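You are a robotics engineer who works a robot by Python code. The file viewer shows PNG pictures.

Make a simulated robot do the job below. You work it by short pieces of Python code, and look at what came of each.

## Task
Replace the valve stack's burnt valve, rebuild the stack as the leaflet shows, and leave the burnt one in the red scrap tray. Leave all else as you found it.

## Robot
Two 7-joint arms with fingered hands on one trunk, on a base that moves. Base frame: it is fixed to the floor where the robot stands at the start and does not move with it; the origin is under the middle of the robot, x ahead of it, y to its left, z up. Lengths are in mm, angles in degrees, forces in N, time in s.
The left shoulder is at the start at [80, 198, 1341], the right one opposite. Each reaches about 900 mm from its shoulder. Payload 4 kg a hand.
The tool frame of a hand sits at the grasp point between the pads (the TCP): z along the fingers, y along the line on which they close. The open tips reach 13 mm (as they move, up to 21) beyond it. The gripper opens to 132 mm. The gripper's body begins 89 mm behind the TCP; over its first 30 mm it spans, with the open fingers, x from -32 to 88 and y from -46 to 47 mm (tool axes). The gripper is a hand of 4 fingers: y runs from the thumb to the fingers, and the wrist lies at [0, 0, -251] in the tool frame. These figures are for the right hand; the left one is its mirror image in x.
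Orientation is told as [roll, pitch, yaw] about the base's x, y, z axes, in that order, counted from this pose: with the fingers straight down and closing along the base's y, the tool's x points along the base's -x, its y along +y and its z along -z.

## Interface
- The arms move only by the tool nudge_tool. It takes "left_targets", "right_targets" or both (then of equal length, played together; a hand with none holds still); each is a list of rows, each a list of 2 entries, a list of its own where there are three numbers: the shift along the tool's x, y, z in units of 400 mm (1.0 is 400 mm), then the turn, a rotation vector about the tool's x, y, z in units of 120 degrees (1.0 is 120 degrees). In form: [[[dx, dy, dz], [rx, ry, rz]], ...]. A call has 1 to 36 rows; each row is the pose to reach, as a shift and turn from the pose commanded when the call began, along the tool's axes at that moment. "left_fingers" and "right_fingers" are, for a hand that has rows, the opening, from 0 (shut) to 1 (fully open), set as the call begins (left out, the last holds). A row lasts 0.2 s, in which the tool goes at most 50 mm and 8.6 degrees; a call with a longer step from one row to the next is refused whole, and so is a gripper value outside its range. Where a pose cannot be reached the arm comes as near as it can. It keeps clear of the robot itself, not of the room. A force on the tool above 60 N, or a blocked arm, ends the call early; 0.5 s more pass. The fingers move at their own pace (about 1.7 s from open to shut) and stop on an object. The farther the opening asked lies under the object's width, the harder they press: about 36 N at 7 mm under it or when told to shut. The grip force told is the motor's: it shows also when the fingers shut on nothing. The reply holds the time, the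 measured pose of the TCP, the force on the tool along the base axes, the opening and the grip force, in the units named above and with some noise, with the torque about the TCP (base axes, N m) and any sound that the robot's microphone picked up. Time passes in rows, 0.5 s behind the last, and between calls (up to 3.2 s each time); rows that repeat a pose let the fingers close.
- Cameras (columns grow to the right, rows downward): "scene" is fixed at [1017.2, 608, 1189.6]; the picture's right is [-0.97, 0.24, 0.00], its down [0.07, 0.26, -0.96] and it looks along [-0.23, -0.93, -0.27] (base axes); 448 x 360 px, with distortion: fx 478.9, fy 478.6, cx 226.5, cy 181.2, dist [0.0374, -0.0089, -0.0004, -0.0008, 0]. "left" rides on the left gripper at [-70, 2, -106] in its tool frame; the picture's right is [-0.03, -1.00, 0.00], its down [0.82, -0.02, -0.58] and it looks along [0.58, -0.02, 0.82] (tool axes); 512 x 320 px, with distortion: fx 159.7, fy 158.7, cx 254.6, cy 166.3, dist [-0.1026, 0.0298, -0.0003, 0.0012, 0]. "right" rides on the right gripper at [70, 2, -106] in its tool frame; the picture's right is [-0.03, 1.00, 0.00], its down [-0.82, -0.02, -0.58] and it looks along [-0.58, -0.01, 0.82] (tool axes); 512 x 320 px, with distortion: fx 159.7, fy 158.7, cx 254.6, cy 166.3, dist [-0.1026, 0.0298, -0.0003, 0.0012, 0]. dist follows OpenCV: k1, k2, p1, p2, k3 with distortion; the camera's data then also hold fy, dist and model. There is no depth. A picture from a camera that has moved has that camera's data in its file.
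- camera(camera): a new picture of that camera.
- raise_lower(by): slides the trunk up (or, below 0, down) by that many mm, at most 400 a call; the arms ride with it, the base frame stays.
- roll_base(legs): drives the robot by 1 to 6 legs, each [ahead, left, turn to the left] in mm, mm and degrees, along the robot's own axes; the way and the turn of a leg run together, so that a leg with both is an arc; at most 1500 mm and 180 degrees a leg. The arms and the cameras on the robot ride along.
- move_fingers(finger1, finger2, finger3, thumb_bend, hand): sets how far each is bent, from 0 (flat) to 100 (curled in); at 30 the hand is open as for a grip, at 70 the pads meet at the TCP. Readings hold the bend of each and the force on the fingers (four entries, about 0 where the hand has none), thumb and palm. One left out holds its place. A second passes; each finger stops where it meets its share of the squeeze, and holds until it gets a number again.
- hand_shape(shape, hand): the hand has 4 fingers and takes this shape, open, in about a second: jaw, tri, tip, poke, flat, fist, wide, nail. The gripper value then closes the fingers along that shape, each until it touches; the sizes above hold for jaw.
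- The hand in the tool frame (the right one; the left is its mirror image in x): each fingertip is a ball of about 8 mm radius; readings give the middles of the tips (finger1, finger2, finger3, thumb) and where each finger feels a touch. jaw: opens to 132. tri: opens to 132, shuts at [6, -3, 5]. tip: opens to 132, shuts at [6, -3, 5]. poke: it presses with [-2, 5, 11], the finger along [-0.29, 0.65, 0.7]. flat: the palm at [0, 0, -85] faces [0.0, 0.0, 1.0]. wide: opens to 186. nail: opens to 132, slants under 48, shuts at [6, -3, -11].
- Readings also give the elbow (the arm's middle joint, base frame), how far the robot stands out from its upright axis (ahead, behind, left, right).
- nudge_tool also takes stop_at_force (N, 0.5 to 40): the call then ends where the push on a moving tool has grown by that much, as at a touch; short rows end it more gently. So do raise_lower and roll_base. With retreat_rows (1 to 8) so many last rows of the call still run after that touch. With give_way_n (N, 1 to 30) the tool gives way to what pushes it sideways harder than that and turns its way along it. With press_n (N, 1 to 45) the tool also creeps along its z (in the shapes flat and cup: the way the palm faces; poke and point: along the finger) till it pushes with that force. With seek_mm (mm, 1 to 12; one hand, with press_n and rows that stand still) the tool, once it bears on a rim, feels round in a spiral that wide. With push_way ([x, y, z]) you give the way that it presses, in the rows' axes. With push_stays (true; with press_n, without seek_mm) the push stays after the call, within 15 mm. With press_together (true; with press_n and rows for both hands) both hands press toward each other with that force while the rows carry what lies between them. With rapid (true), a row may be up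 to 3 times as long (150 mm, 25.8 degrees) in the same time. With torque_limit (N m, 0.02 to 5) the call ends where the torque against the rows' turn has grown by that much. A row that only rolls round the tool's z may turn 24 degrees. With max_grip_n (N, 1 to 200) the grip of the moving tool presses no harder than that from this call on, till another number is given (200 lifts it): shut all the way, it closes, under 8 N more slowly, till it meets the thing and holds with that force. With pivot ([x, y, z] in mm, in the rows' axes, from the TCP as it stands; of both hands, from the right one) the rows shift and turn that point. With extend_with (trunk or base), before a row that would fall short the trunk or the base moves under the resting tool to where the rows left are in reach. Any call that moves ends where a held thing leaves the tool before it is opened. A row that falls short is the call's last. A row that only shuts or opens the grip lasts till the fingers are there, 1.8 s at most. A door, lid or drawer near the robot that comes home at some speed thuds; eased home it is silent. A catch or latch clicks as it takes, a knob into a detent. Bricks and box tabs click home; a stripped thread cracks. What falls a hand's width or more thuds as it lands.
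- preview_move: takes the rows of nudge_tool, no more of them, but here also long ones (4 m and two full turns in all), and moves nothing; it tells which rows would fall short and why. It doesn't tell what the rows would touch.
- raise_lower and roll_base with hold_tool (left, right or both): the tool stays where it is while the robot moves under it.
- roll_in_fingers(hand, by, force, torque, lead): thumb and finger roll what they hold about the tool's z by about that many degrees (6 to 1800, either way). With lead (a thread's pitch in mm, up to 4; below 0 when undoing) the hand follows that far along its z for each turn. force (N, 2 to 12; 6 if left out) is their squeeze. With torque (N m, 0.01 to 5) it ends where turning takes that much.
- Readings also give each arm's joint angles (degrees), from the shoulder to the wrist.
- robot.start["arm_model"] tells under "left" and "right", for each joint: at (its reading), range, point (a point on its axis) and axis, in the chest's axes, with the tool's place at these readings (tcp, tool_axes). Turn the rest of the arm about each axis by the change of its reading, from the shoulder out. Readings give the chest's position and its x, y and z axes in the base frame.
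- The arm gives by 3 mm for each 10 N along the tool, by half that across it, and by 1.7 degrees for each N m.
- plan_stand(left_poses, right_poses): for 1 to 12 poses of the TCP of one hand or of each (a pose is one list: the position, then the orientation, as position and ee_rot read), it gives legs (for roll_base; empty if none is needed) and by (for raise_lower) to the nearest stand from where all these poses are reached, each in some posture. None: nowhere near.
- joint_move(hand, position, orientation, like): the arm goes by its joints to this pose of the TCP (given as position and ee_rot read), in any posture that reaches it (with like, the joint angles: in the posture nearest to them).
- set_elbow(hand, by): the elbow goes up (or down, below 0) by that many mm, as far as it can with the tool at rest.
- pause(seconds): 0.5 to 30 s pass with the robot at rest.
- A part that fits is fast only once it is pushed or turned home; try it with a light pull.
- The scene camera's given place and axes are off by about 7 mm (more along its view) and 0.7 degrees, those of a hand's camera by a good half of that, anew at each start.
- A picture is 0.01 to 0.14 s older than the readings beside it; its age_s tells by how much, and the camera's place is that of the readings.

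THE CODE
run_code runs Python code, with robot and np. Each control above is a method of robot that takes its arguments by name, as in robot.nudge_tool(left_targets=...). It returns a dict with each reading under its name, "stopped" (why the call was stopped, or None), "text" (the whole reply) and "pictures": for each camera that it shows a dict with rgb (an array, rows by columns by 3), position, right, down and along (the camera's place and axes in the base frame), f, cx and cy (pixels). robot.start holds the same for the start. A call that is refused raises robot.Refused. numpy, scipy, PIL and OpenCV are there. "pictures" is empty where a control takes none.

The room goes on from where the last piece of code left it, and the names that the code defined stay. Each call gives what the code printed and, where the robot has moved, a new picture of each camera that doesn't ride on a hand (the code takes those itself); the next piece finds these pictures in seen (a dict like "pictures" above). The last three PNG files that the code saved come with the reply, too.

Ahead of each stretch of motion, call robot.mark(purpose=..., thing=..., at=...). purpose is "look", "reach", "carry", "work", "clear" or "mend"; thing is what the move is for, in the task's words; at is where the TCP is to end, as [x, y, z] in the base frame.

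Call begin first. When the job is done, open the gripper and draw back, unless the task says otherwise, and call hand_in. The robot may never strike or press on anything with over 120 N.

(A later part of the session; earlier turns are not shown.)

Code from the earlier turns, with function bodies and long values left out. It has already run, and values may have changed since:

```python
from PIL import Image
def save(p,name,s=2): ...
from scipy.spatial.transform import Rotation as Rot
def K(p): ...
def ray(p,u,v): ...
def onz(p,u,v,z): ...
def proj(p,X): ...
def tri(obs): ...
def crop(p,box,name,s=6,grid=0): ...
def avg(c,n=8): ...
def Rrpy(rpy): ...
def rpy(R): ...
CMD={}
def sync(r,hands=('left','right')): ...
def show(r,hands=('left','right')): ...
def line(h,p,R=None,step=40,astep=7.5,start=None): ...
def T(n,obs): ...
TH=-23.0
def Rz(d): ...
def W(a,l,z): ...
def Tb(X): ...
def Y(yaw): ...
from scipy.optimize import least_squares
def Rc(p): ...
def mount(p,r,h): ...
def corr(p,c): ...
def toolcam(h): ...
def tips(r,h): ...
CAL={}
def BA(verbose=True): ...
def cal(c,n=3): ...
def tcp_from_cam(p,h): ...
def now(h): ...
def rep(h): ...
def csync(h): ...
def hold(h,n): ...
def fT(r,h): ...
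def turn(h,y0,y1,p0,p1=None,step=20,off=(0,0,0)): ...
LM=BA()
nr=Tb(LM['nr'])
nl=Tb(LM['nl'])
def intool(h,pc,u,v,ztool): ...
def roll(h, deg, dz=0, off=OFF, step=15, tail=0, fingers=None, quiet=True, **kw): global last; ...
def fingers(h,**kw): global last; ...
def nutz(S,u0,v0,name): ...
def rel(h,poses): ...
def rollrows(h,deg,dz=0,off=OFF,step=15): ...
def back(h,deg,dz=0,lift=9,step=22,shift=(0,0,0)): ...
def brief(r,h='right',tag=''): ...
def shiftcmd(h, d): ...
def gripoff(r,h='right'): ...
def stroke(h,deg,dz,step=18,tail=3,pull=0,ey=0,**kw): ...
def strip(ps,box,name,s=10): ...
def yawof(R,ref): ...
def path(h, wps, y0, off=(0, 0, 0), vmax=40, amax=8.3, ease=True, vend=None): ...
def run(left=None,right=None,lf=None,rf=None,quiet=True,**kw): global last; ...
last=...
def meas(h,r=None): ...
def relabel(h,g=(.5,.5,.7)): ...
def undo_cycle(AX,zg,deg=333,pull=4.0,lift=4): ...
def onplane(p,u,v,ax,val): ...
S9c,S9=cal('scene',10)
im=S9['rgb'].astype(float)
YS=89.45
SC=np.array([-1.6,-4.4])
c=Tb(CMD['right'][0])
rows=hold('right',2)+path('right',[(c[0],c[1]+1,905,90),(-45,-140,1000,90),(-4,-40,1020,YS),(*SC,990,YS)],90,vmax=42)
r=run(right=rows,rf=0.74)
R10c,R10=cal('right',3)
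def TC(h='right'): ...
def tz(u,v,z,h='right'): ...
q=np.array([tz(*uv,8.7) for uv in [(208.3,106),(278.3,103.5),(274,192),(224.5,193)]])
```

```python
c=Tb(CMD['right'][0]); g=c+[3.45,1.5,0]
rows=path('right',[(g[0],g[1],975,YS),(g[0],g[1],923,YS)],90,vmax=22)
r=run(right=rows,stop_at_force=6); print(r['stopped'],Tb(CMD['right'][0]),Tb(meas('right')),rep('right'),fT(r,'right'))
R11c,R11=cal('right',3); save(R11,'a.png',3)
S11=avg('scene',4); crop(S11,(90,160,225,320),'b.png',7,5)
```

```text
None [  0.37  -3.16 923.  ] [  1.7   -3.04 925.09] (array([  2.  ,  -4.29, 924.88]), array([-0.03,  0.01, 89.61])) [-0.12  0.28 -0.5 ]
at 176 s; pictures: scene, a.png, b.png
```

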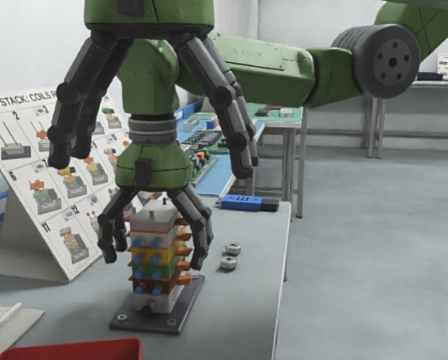

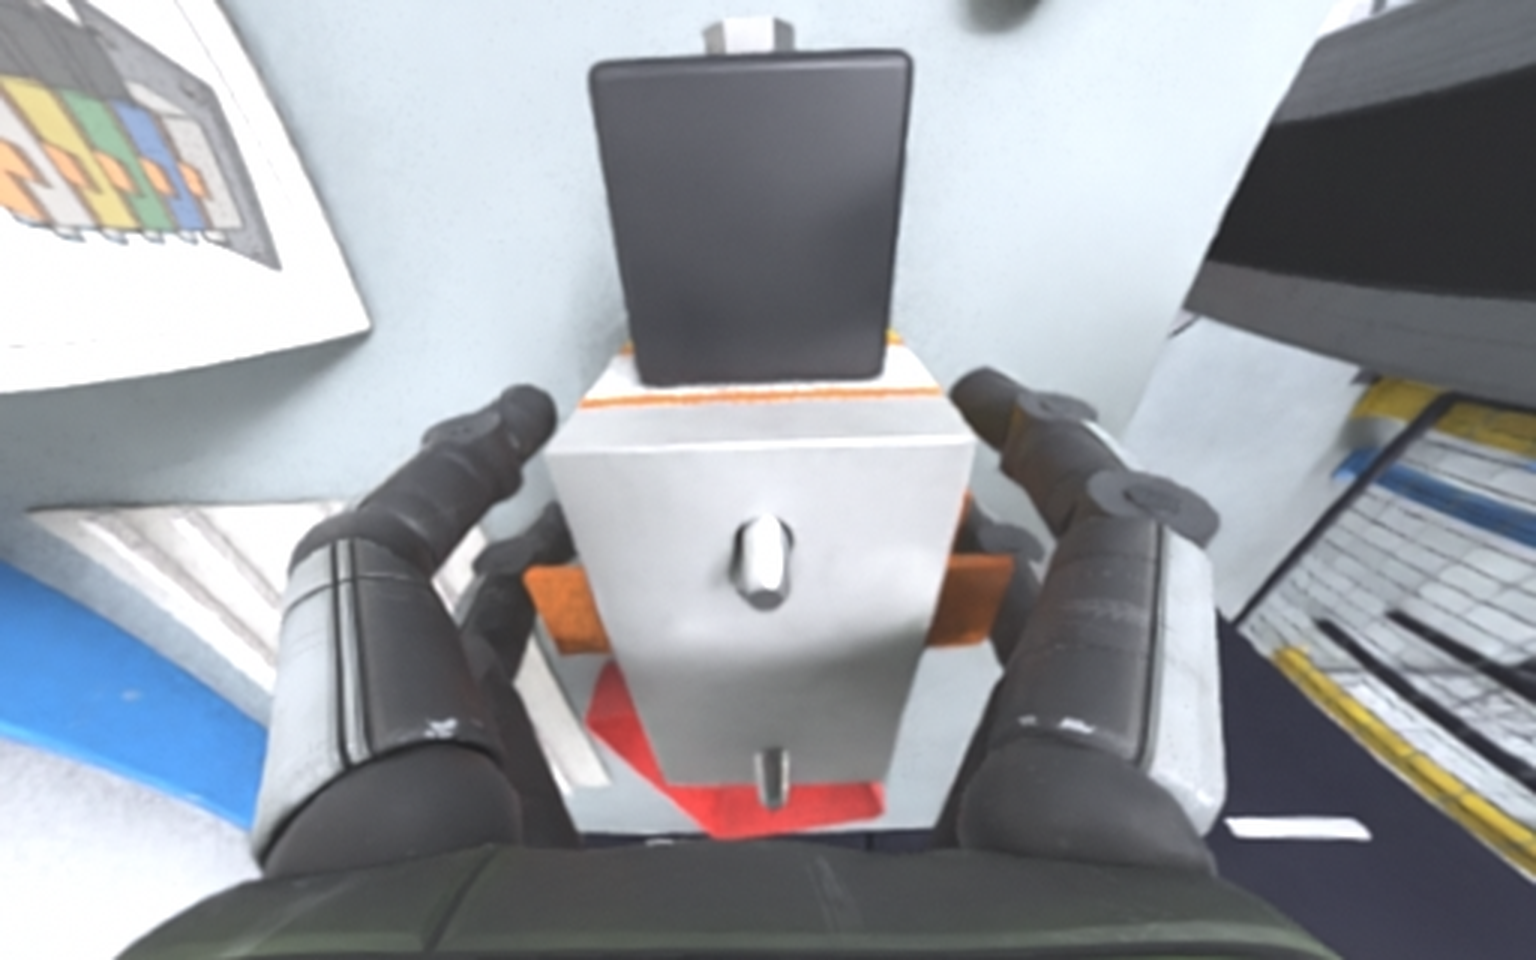

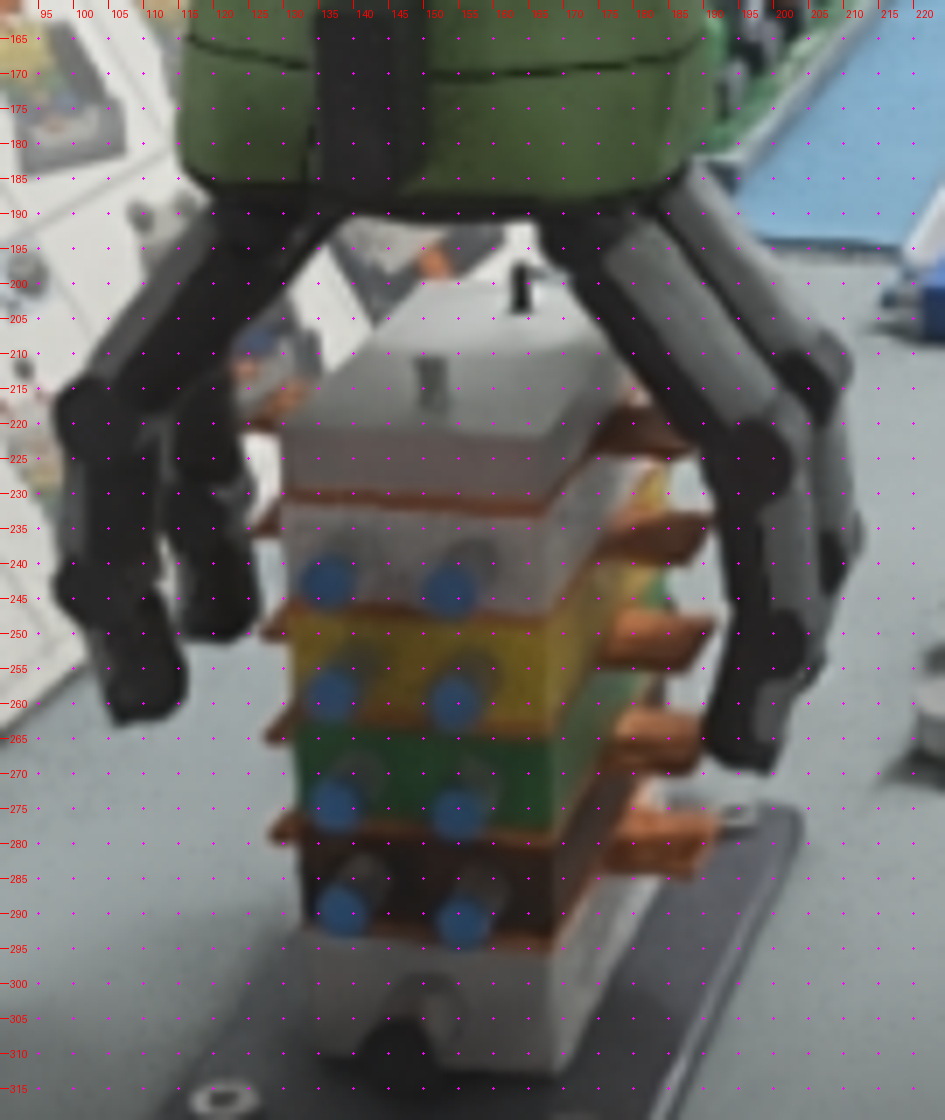

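```python
crop(R11,(165,120,345,280),'a.png',7,5)
crop(R11,(232,160,282,210),'b.png',16,5)
```

```text
at 176 s; pictures: a.png, b.png
```

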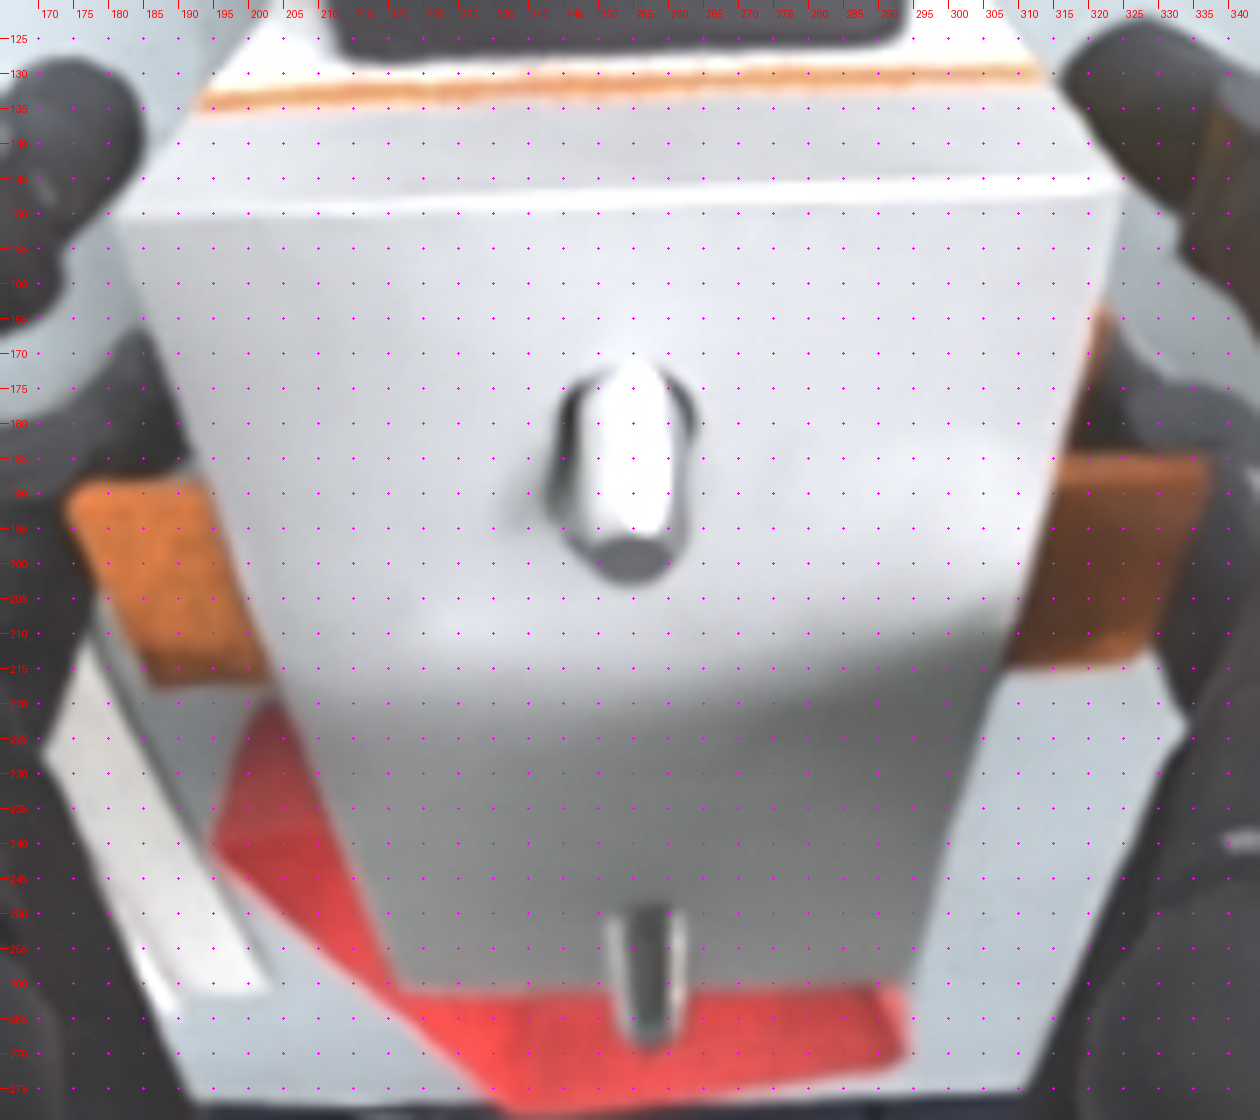

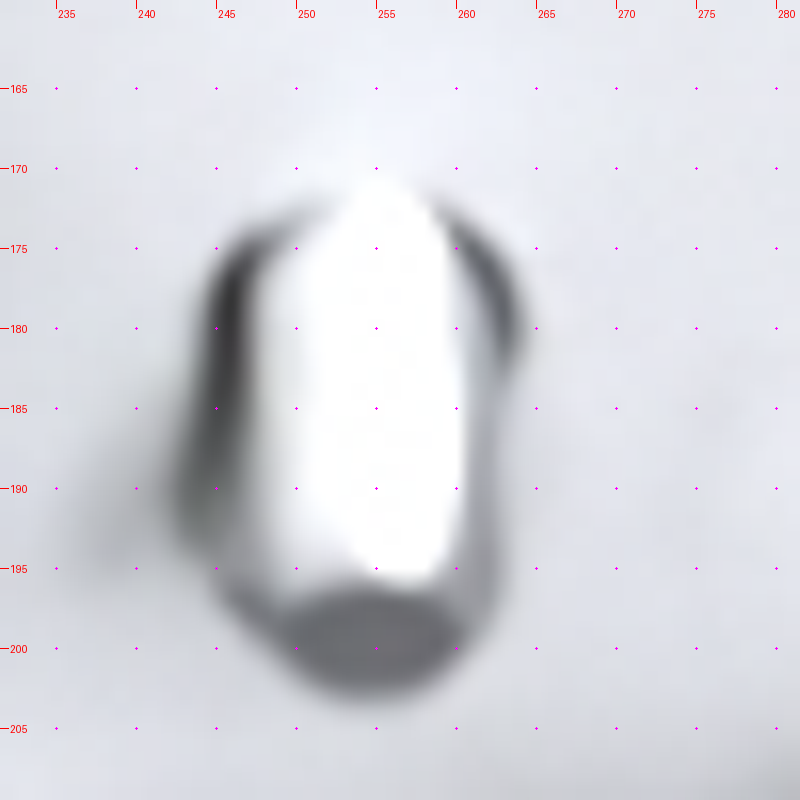

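```python
def fitpose(model,uv,z0,h='right',tilt=False,verbose=True):
    # model points in a frame aligned with the tool frame; returns shift and yaw about tool z
    model=np.array(model,float); uv=np.array(uv,float); c=TC(h)
    def f(x):
        R=Rot.from_rotvec(np.radians([x[4],x[5],x[3]] if tilt else [0,0,x[3]])).as_matrix()
        return (proj(c,model@R.T+x[:3])-uv).ravel()
    s=least_squares(f,[0,0,z0,0]+([0,0] if tilt else []))
    if verbose: print('pose',s.x,'res',np.round(s.fun,1))
    return s.x
MP=[(42,-24,0),(42,24,0),(-42,24,0),(-42,-24,0),(11,42,12),(-11,42,12),(-11,-42,12),(11,-42,12)]
uv=[(180.3,150.2),(324.8,146.2),(294.2,260),(221.5,261.3),(337.3,187.3),(328.7,214),(186,218),(173.6,191.3)]
x=fitpose(MP,uv,-58); x=fitpose(MP,uv,-58,tilt=True)
x=fitpose(MP[:4],uv[:4],-58)
for z in (-66,-67,-68): print(tz(254.8,199.7,z),tz(257,267.8,z))
print(tz(254,180,x[2]))
```

```text
pose [  0.28   3.78 -58.46  -0.25] res [-0.  -0.1  0.  -0.8  0.4  0.  -0.2 -0.1  0.4  0.3 -1.3  0.8  0.3 -0.   0.4  0.6]
pose [  0.3    3.78 -58.47  -0.25   0.03   0.2 ] res [-0.2  0.1  0.2 -0.6  0.3 -0.2 -0.2 -0.3  0.5  0.2 -1.3  0.6  0.3 -0.1  0.3  0.6]
pose [  0.11   3.73 -58.45  -0.15] res [ 0.2  0.2 -0.1 -0.2  0.1  0.1 -0.3  0. ]
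[ 25.68   4.1  -66.  ] [-33.02   3.56 -66.  ]
[ 26.77   4.13 -67.  ] [-30.4   3.6 -67. ]
[ 27.85   4.16 -68.  ] [-27.78   3.65 -68.  ]
[ 28.31   3.89 -58.45]
at 176 s; pictures: none, as the robot has not moved
```

```python
g=R11['rgb'].astype(float).mean(2); g0=R10['rgb'].astype(float).mean(2)
crop(R10,(130,225,210,295),'_a.png',9,5); crop(R10,(295,225,375,295),'_b.png',9,5)
Image.fromarray(np.hstack([np.array(Image.open('_a.png')),np.array(Image.open('_b.png'))])).save('a.png')
import os; os.remove('_a.png'); os.remove('_b.png')
crop(R10,(70,110,440,300),'b.png',4,10)
```

```text
at 176 s; pictures: a.png, b.png
```

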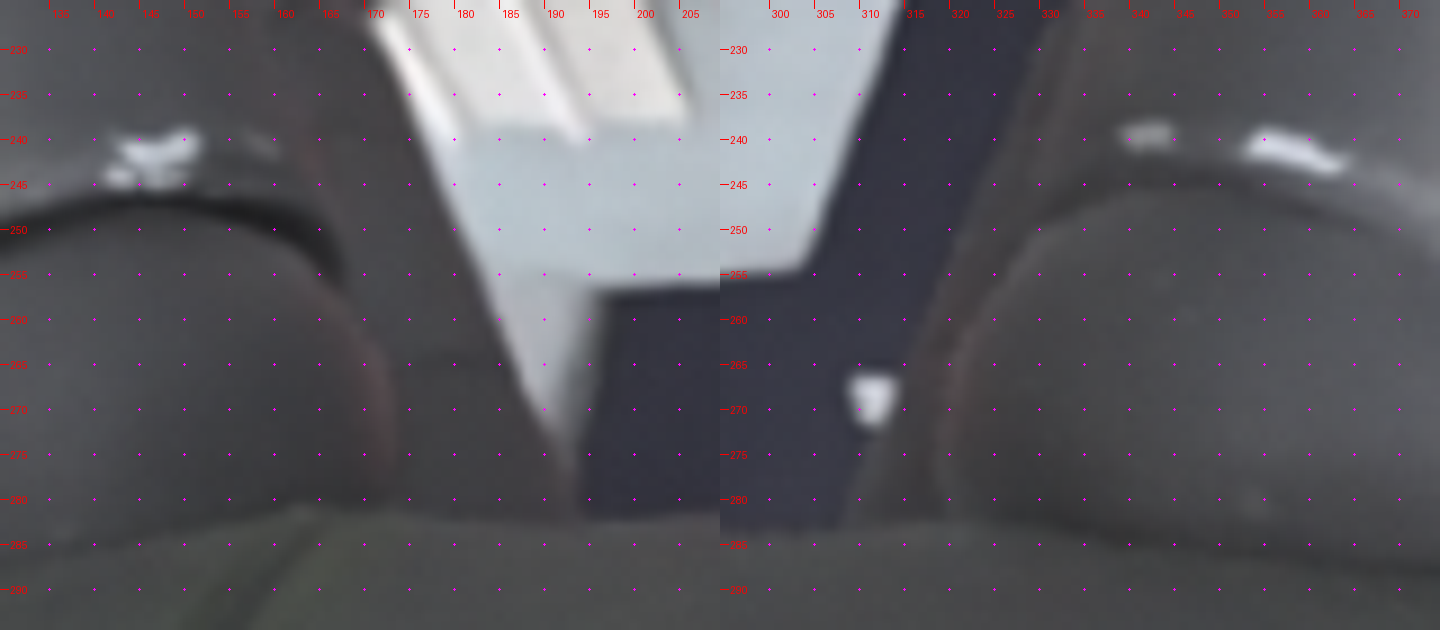

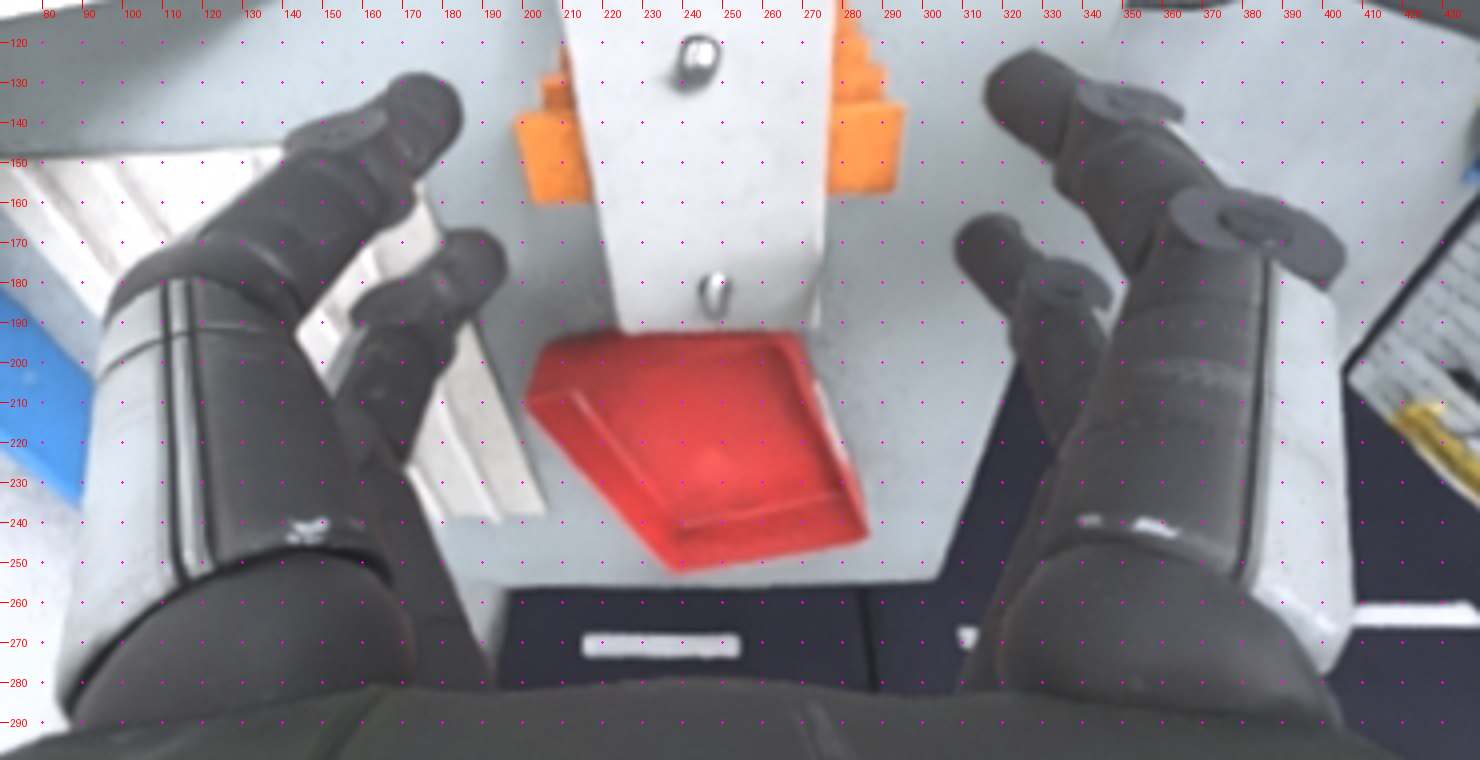

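```python
def tx(u,v,x):
    o,d=ray(TC(),u,v); return o+d*(x-o[0])/d[0]
for a,b,x in [((173.5,273),(318.3,273),18),((194,281),(308,282),-18),((185,138),(315.3,133),18),((196.5,176),(307.5,172),-18),((181,250),(320.5,250),-18)]:
    A,B=tx(*a,x),tx(*b,x); print(A,B,(A[1]+B[1])/2)
```

```text
[ 18.   -19.58 -87.21] [ 18.    21.48 -87.41] 0.9494099707558803
[-18.   -26.29 -77.99] [-18.    27.39 -78.76] 0.552279062352234
[ 18.   -48.89   4.52] [18.   49.51  6.39] 0.31157155321789176
[-18.   -48.19   3.12] [-18.    48.82   4.92] 0.31677153706178984
[-18.   -38.04 -62.82] [-18.    37.91 -63.75] -0.06209452469821031
at 176 s; pictures: none, as the robot has not moved
```

```python
def shift(h,d,n=1,tail=0,dyaw=0,**kw):
    p,R=CMD[h]; R2=Rz(dyaw)@R; q=p+Rz(TH)@np.array(d,float)
    rows=[(p+(q-p)*s,Rz(dyaw*s)@R) for s in np.arange(1,n+1)/n]; rows+=[rows[-1]]*tail
    return run(**{h:rows},**kw)
r=shift('right',(-3.0,0.1,-1.5),n=2,tail=3,rf=0.42,max_grip_n=30); print(r['stopped'],Tb(CMD['right'][0]),Tb(meas('right')),rep('right'),fT(r,'right'),r['right_fingertips'],r['right_finger forces'],r.get('right_touch'))
R12c,R12=cal('right',3); crop(R12,(165,120,345,280),'a.png',7,5)
S12=avg('scene',4); crop(S12,(90,160,225,320),'b.png',7,5)
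```

```text
None [ -2.63  -3.06 921.5 ] [ -2.55  -3.68 923.46] (array([ -3.12,  -2.82, 923.51]), array([ 0.06, -0.01, 89.69])) [-0.05 -0.26  0.23] [[17.8, 30.2, 4.5], [-18.3, 29.5, 5.9], [-18.2, -30.7, 4.8], [18.8, -32.2, 4.9]] [2.7, 2.6, 3.0, 0.0, 1.2, 0.0] [[16.6, 24.4, 4.4], [-17.6, 24.3, 4.9], [-17.3, -25.8, 4.0], [16.0, -28.1, 2.0]]
at 178 s; pictures: scene, a.png, b.png
```

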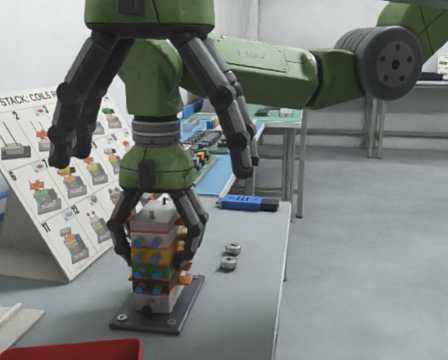

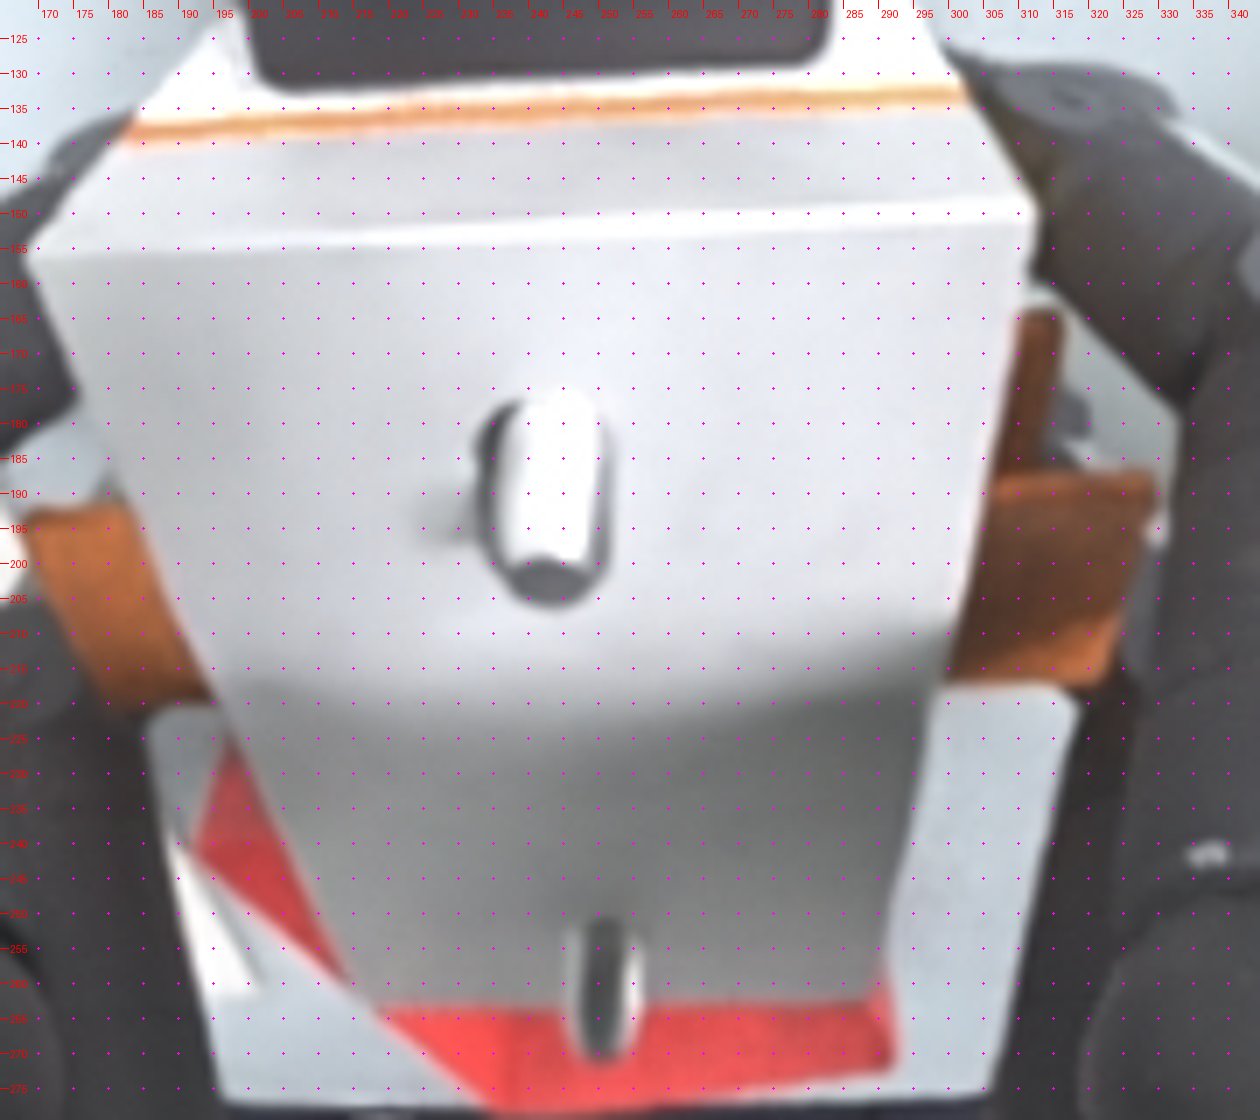

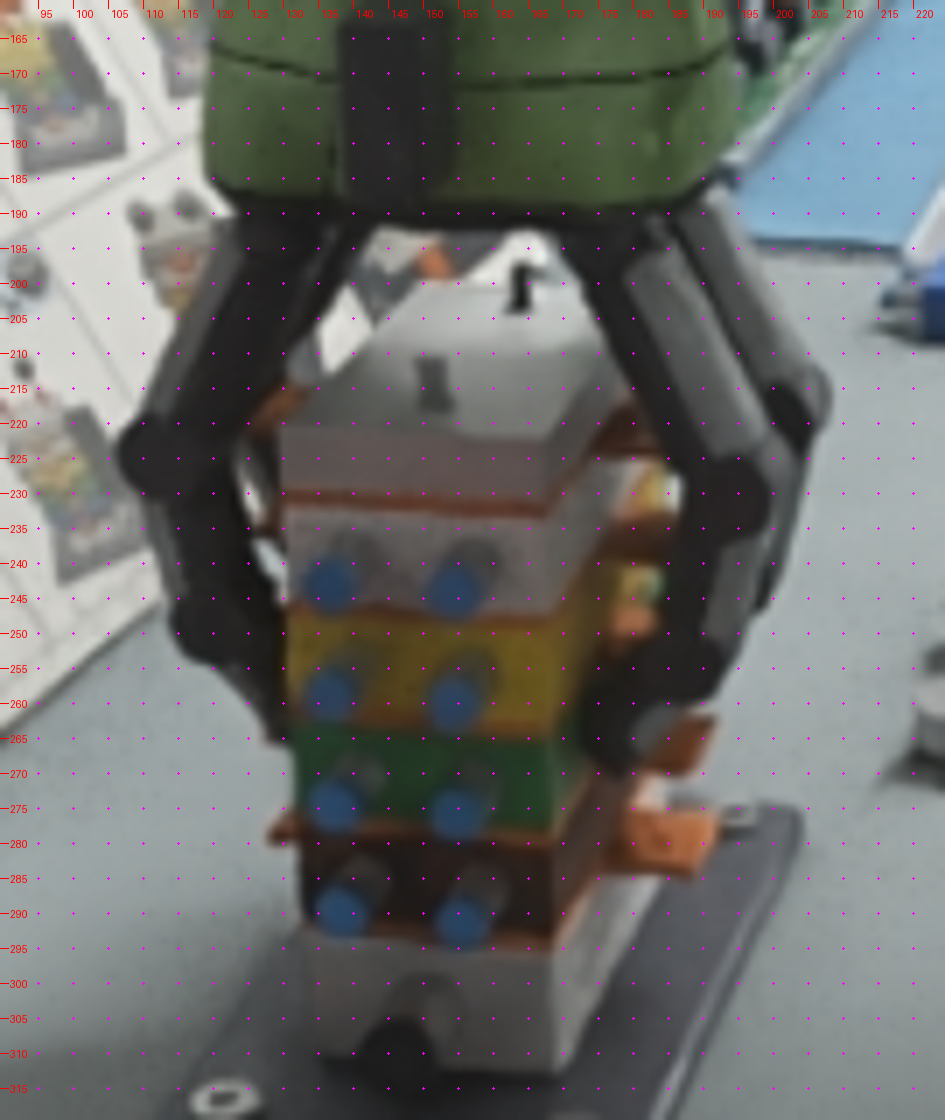

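```python
r=run(right=hold('right',5),rf=0.25,max_grip_n=40); print(r['stopped'],Tb(CMD['right'][0]),Tb(meas('right')),rep('right'),fT(r,'right'),r['right_ft_torque'],r['right_fingertips'],r['right_finger forces'],r.get('right_touch'),r['right_width'],r['right_finger_force'])
R13c,R13=cal('right',3); crop(R13,(160,120,345,280),'a.png',7,5)
S13=avg('scene',4); crop(S13,(90,160,225,320),'b.png',7,5)
```

```text
None [ -2.63  -3.06 921.5 ] [ -1.55  -3.9  923.5 ] (array([ -1.66,  -3.27, 924.11]), array([ 0.05, -0.01, 89.73])) [-1.59 -1.5  -0.03] [0.06, 0.02, -0.01] [[17.6, 27.8, 4.0], [-18.3, 27.7, 4.4], [-18.1, -28.8, 4.8], [18.8, -29.4, 3.9]] [31.1, 30.8, 31.2, 0.0, 29.6, 0.0] [[18.0, 24.1, 3.6], [-18.1, 23.9, 3.8], [-18.8, -23.6, 3.8], [18.9, -23.6, 4.3]] 45.0 36.0
at 180 s; pictures: scene, a.png, b.png
```

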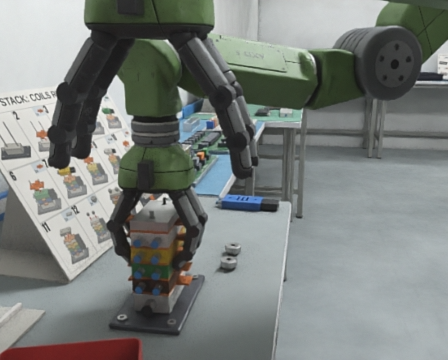

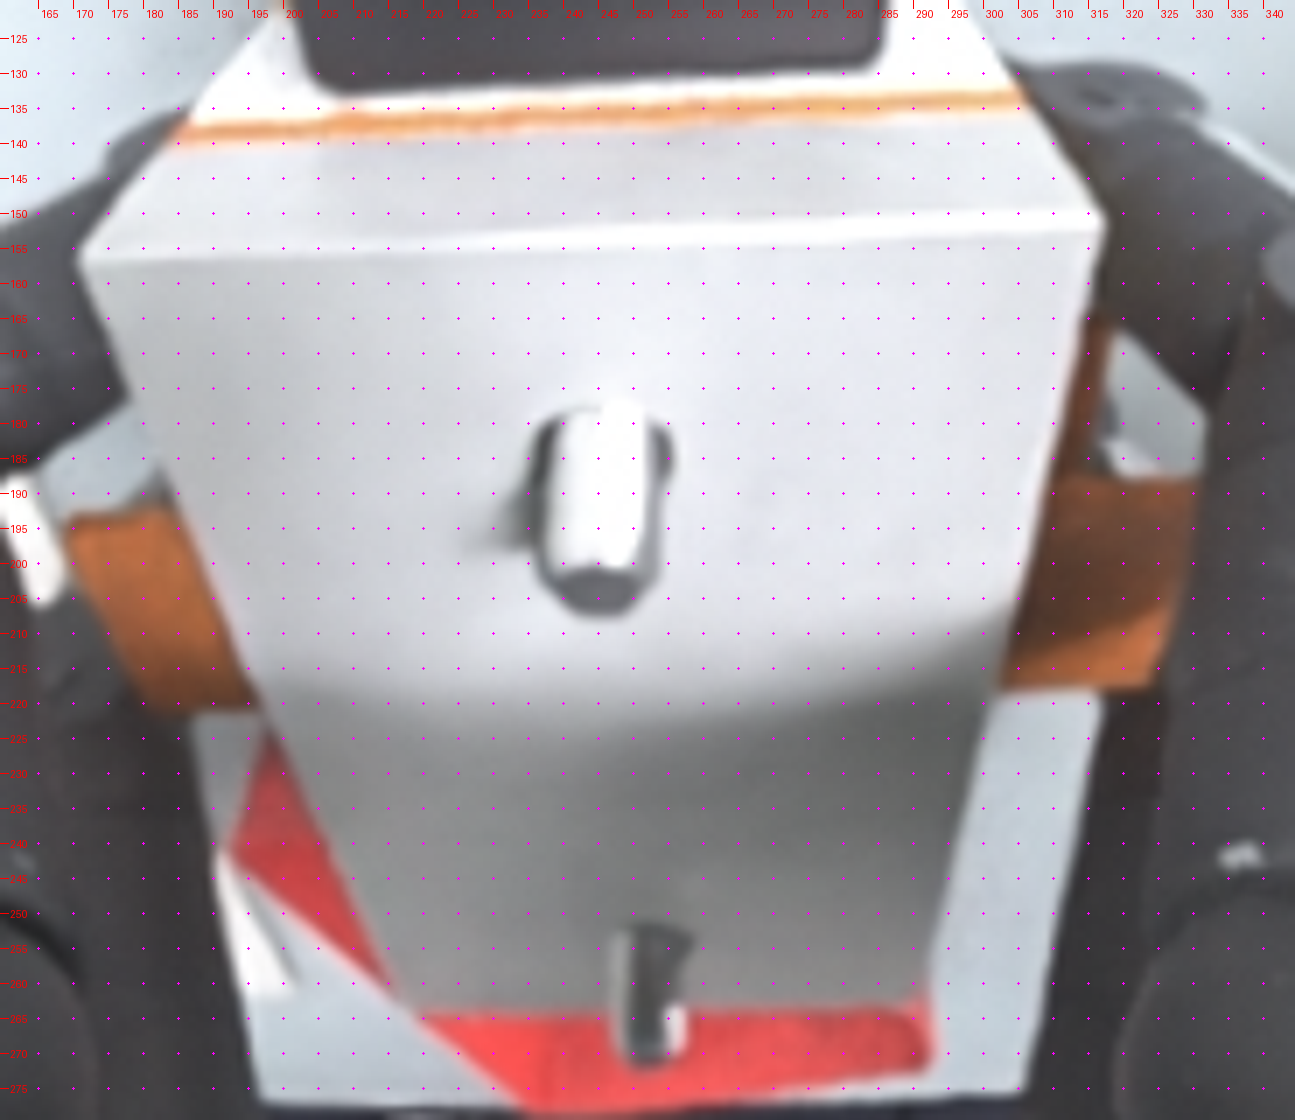

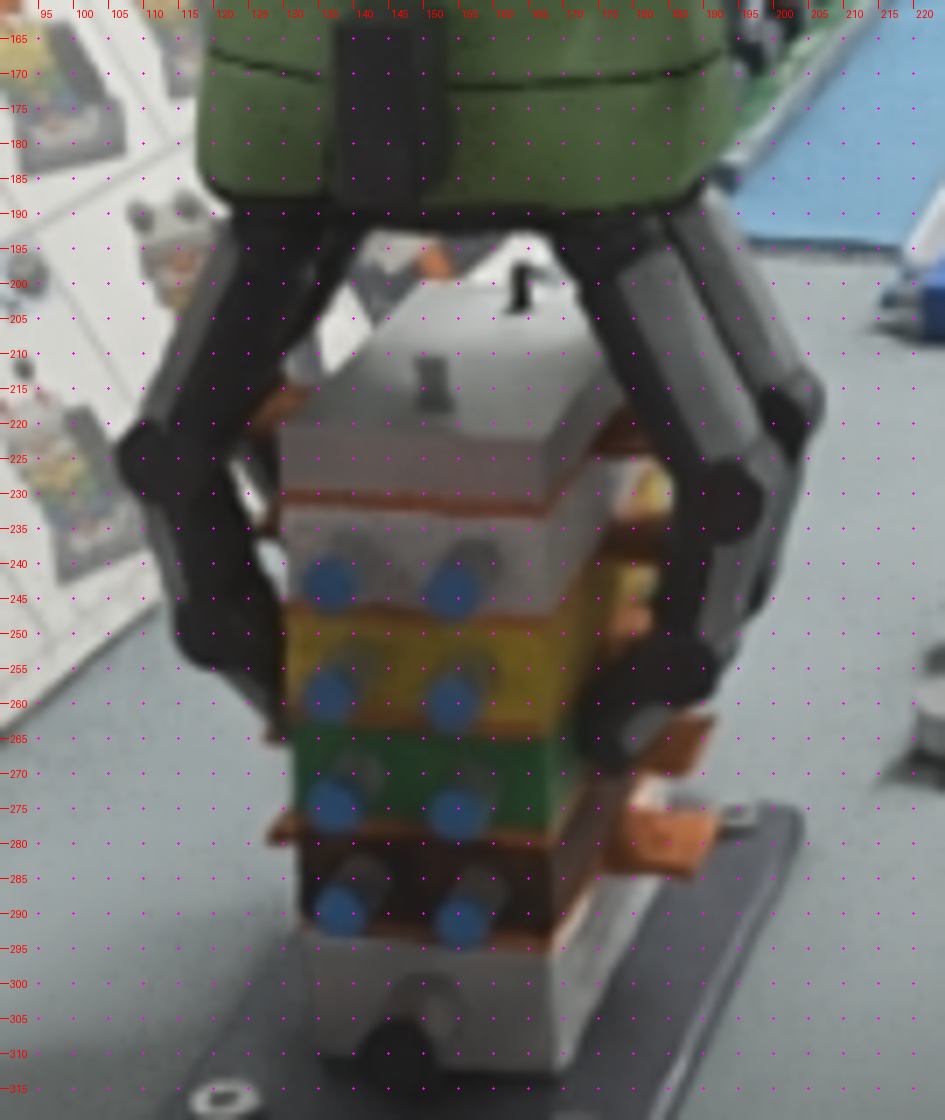

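```python
PK=(40,-270)
robot.mark(purpose='carry',thing='green valve with the parts above it',at=W(*PK,866).tolist())
def st(r,h='right',tag=''):
    print(tag,'t',r['t'],r['stopped'],'cmd',Tb(CMD[h][0]),'read',Tb(r[h+'_position']),'cam',*rep(h),'F',fT(r,h),'T',np.array(r[h+'_ft_torque'])@Rz(TH),'ff',r[h+'_finger forces'],'w',r[h+'_width'])
GRIP0=(CMD['right'][0].copy(),CMD['right'][1].copy())
r=shift('right',(0,0,24),n=6,tail=3,stop_at_force=15); st(r)
R14c,R14=cal('right',2); crop(R14,(160,120,345,280),'a.png',7,5)
S14=avg('scene',4); crop(S14,(90,160,225,320),'b.png',7,5)
```

```text
t 181.6 None cmd [ -2.63  -3.06 945.5 ] read [ -0.82  -2.41 947.8 ] cam [ -2.07  -3.47 948.02] [ 0.1  -0.18 89.64] F [-0.65 -0.11 -5.61] T [ 0.06  0.02 -0.04] ff [31.3, 30.8, 32.0, 0.0, 30.0, 0.1] w 45.0
at 182 s; pictures: scene, a.png, b.png
```

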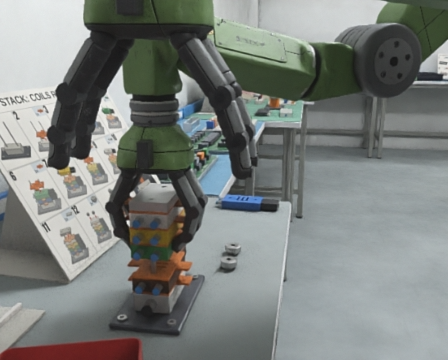

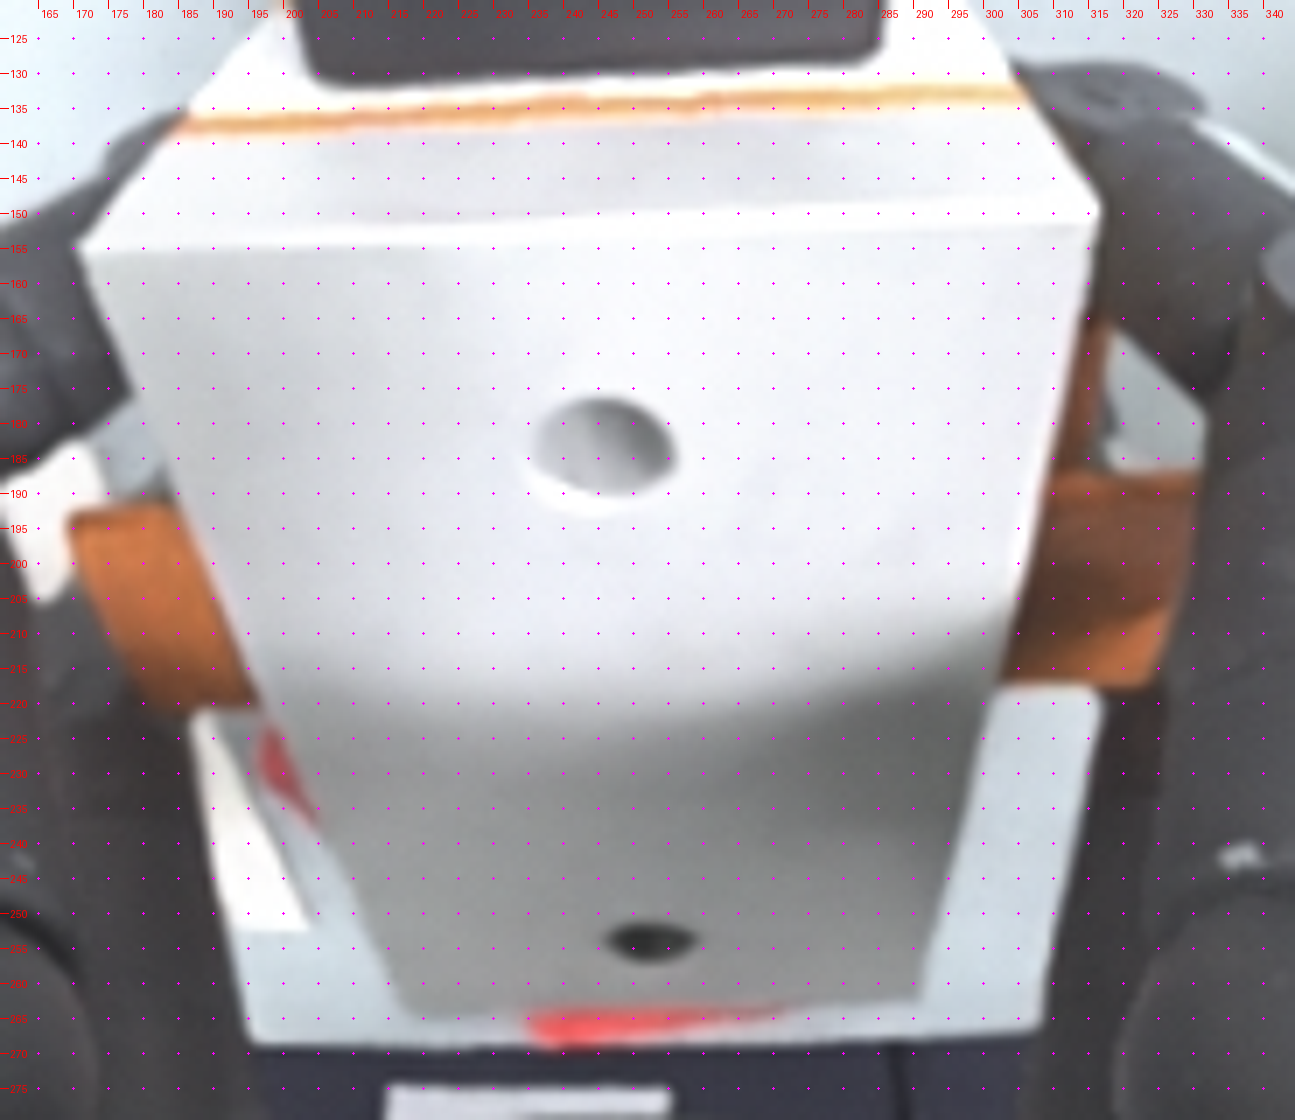

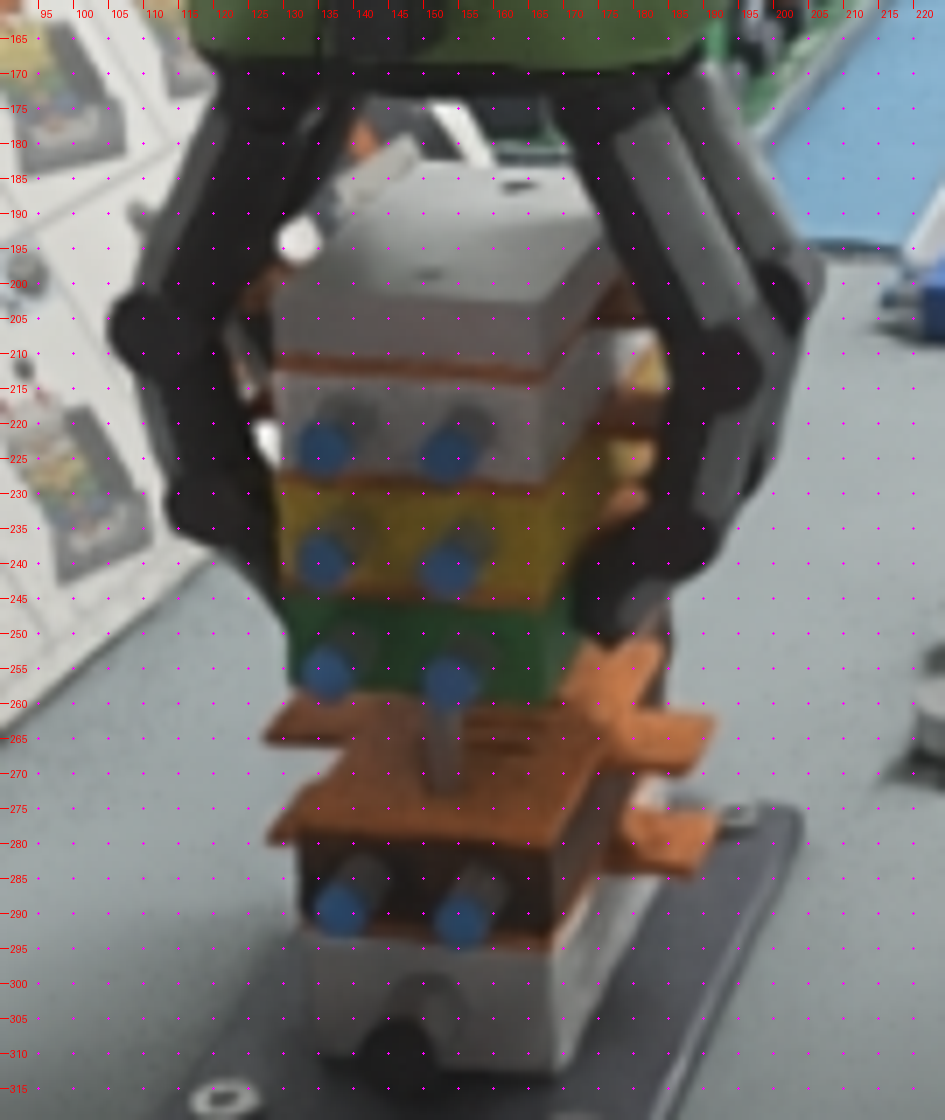

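```python
r=shift('right',(0,0,55),n=11,tail=3,stop_at_force=8); st(r)
REFc,REF=cal('right',6); REFS=avg('scene',10); REFpose=(CMD['right'][0].copy(),CMD['right'][1].copy()); REFread=dict(last); print(r['right_joint angles'],r['chest position'])
save(REF,'a.png',3); crop(REFS,(90,110,225,320),'b.png',6,5)
```

```text
t 184.6 None cmd [  -2.63   -3.06 1000.5 ] read [  -2.27   -2.59 1003.  ] cam [  -3.28   -3.69 1004.34] [ 0.33 -0.21 89.76] F [-0.3  -0.31 -5.84] T [ 0.04 -0.02 -0.02] ff [31.4, 31.1, 32.2, 0.0, 30.4, 0.0] w 45.0
[-28.6, 21.2, 25.0, 64.0, 124.6, 142.1, -27.7] [458.0, 184.0, 1432.4]
at 185 s; pictures: scene, a.png, b.png
```

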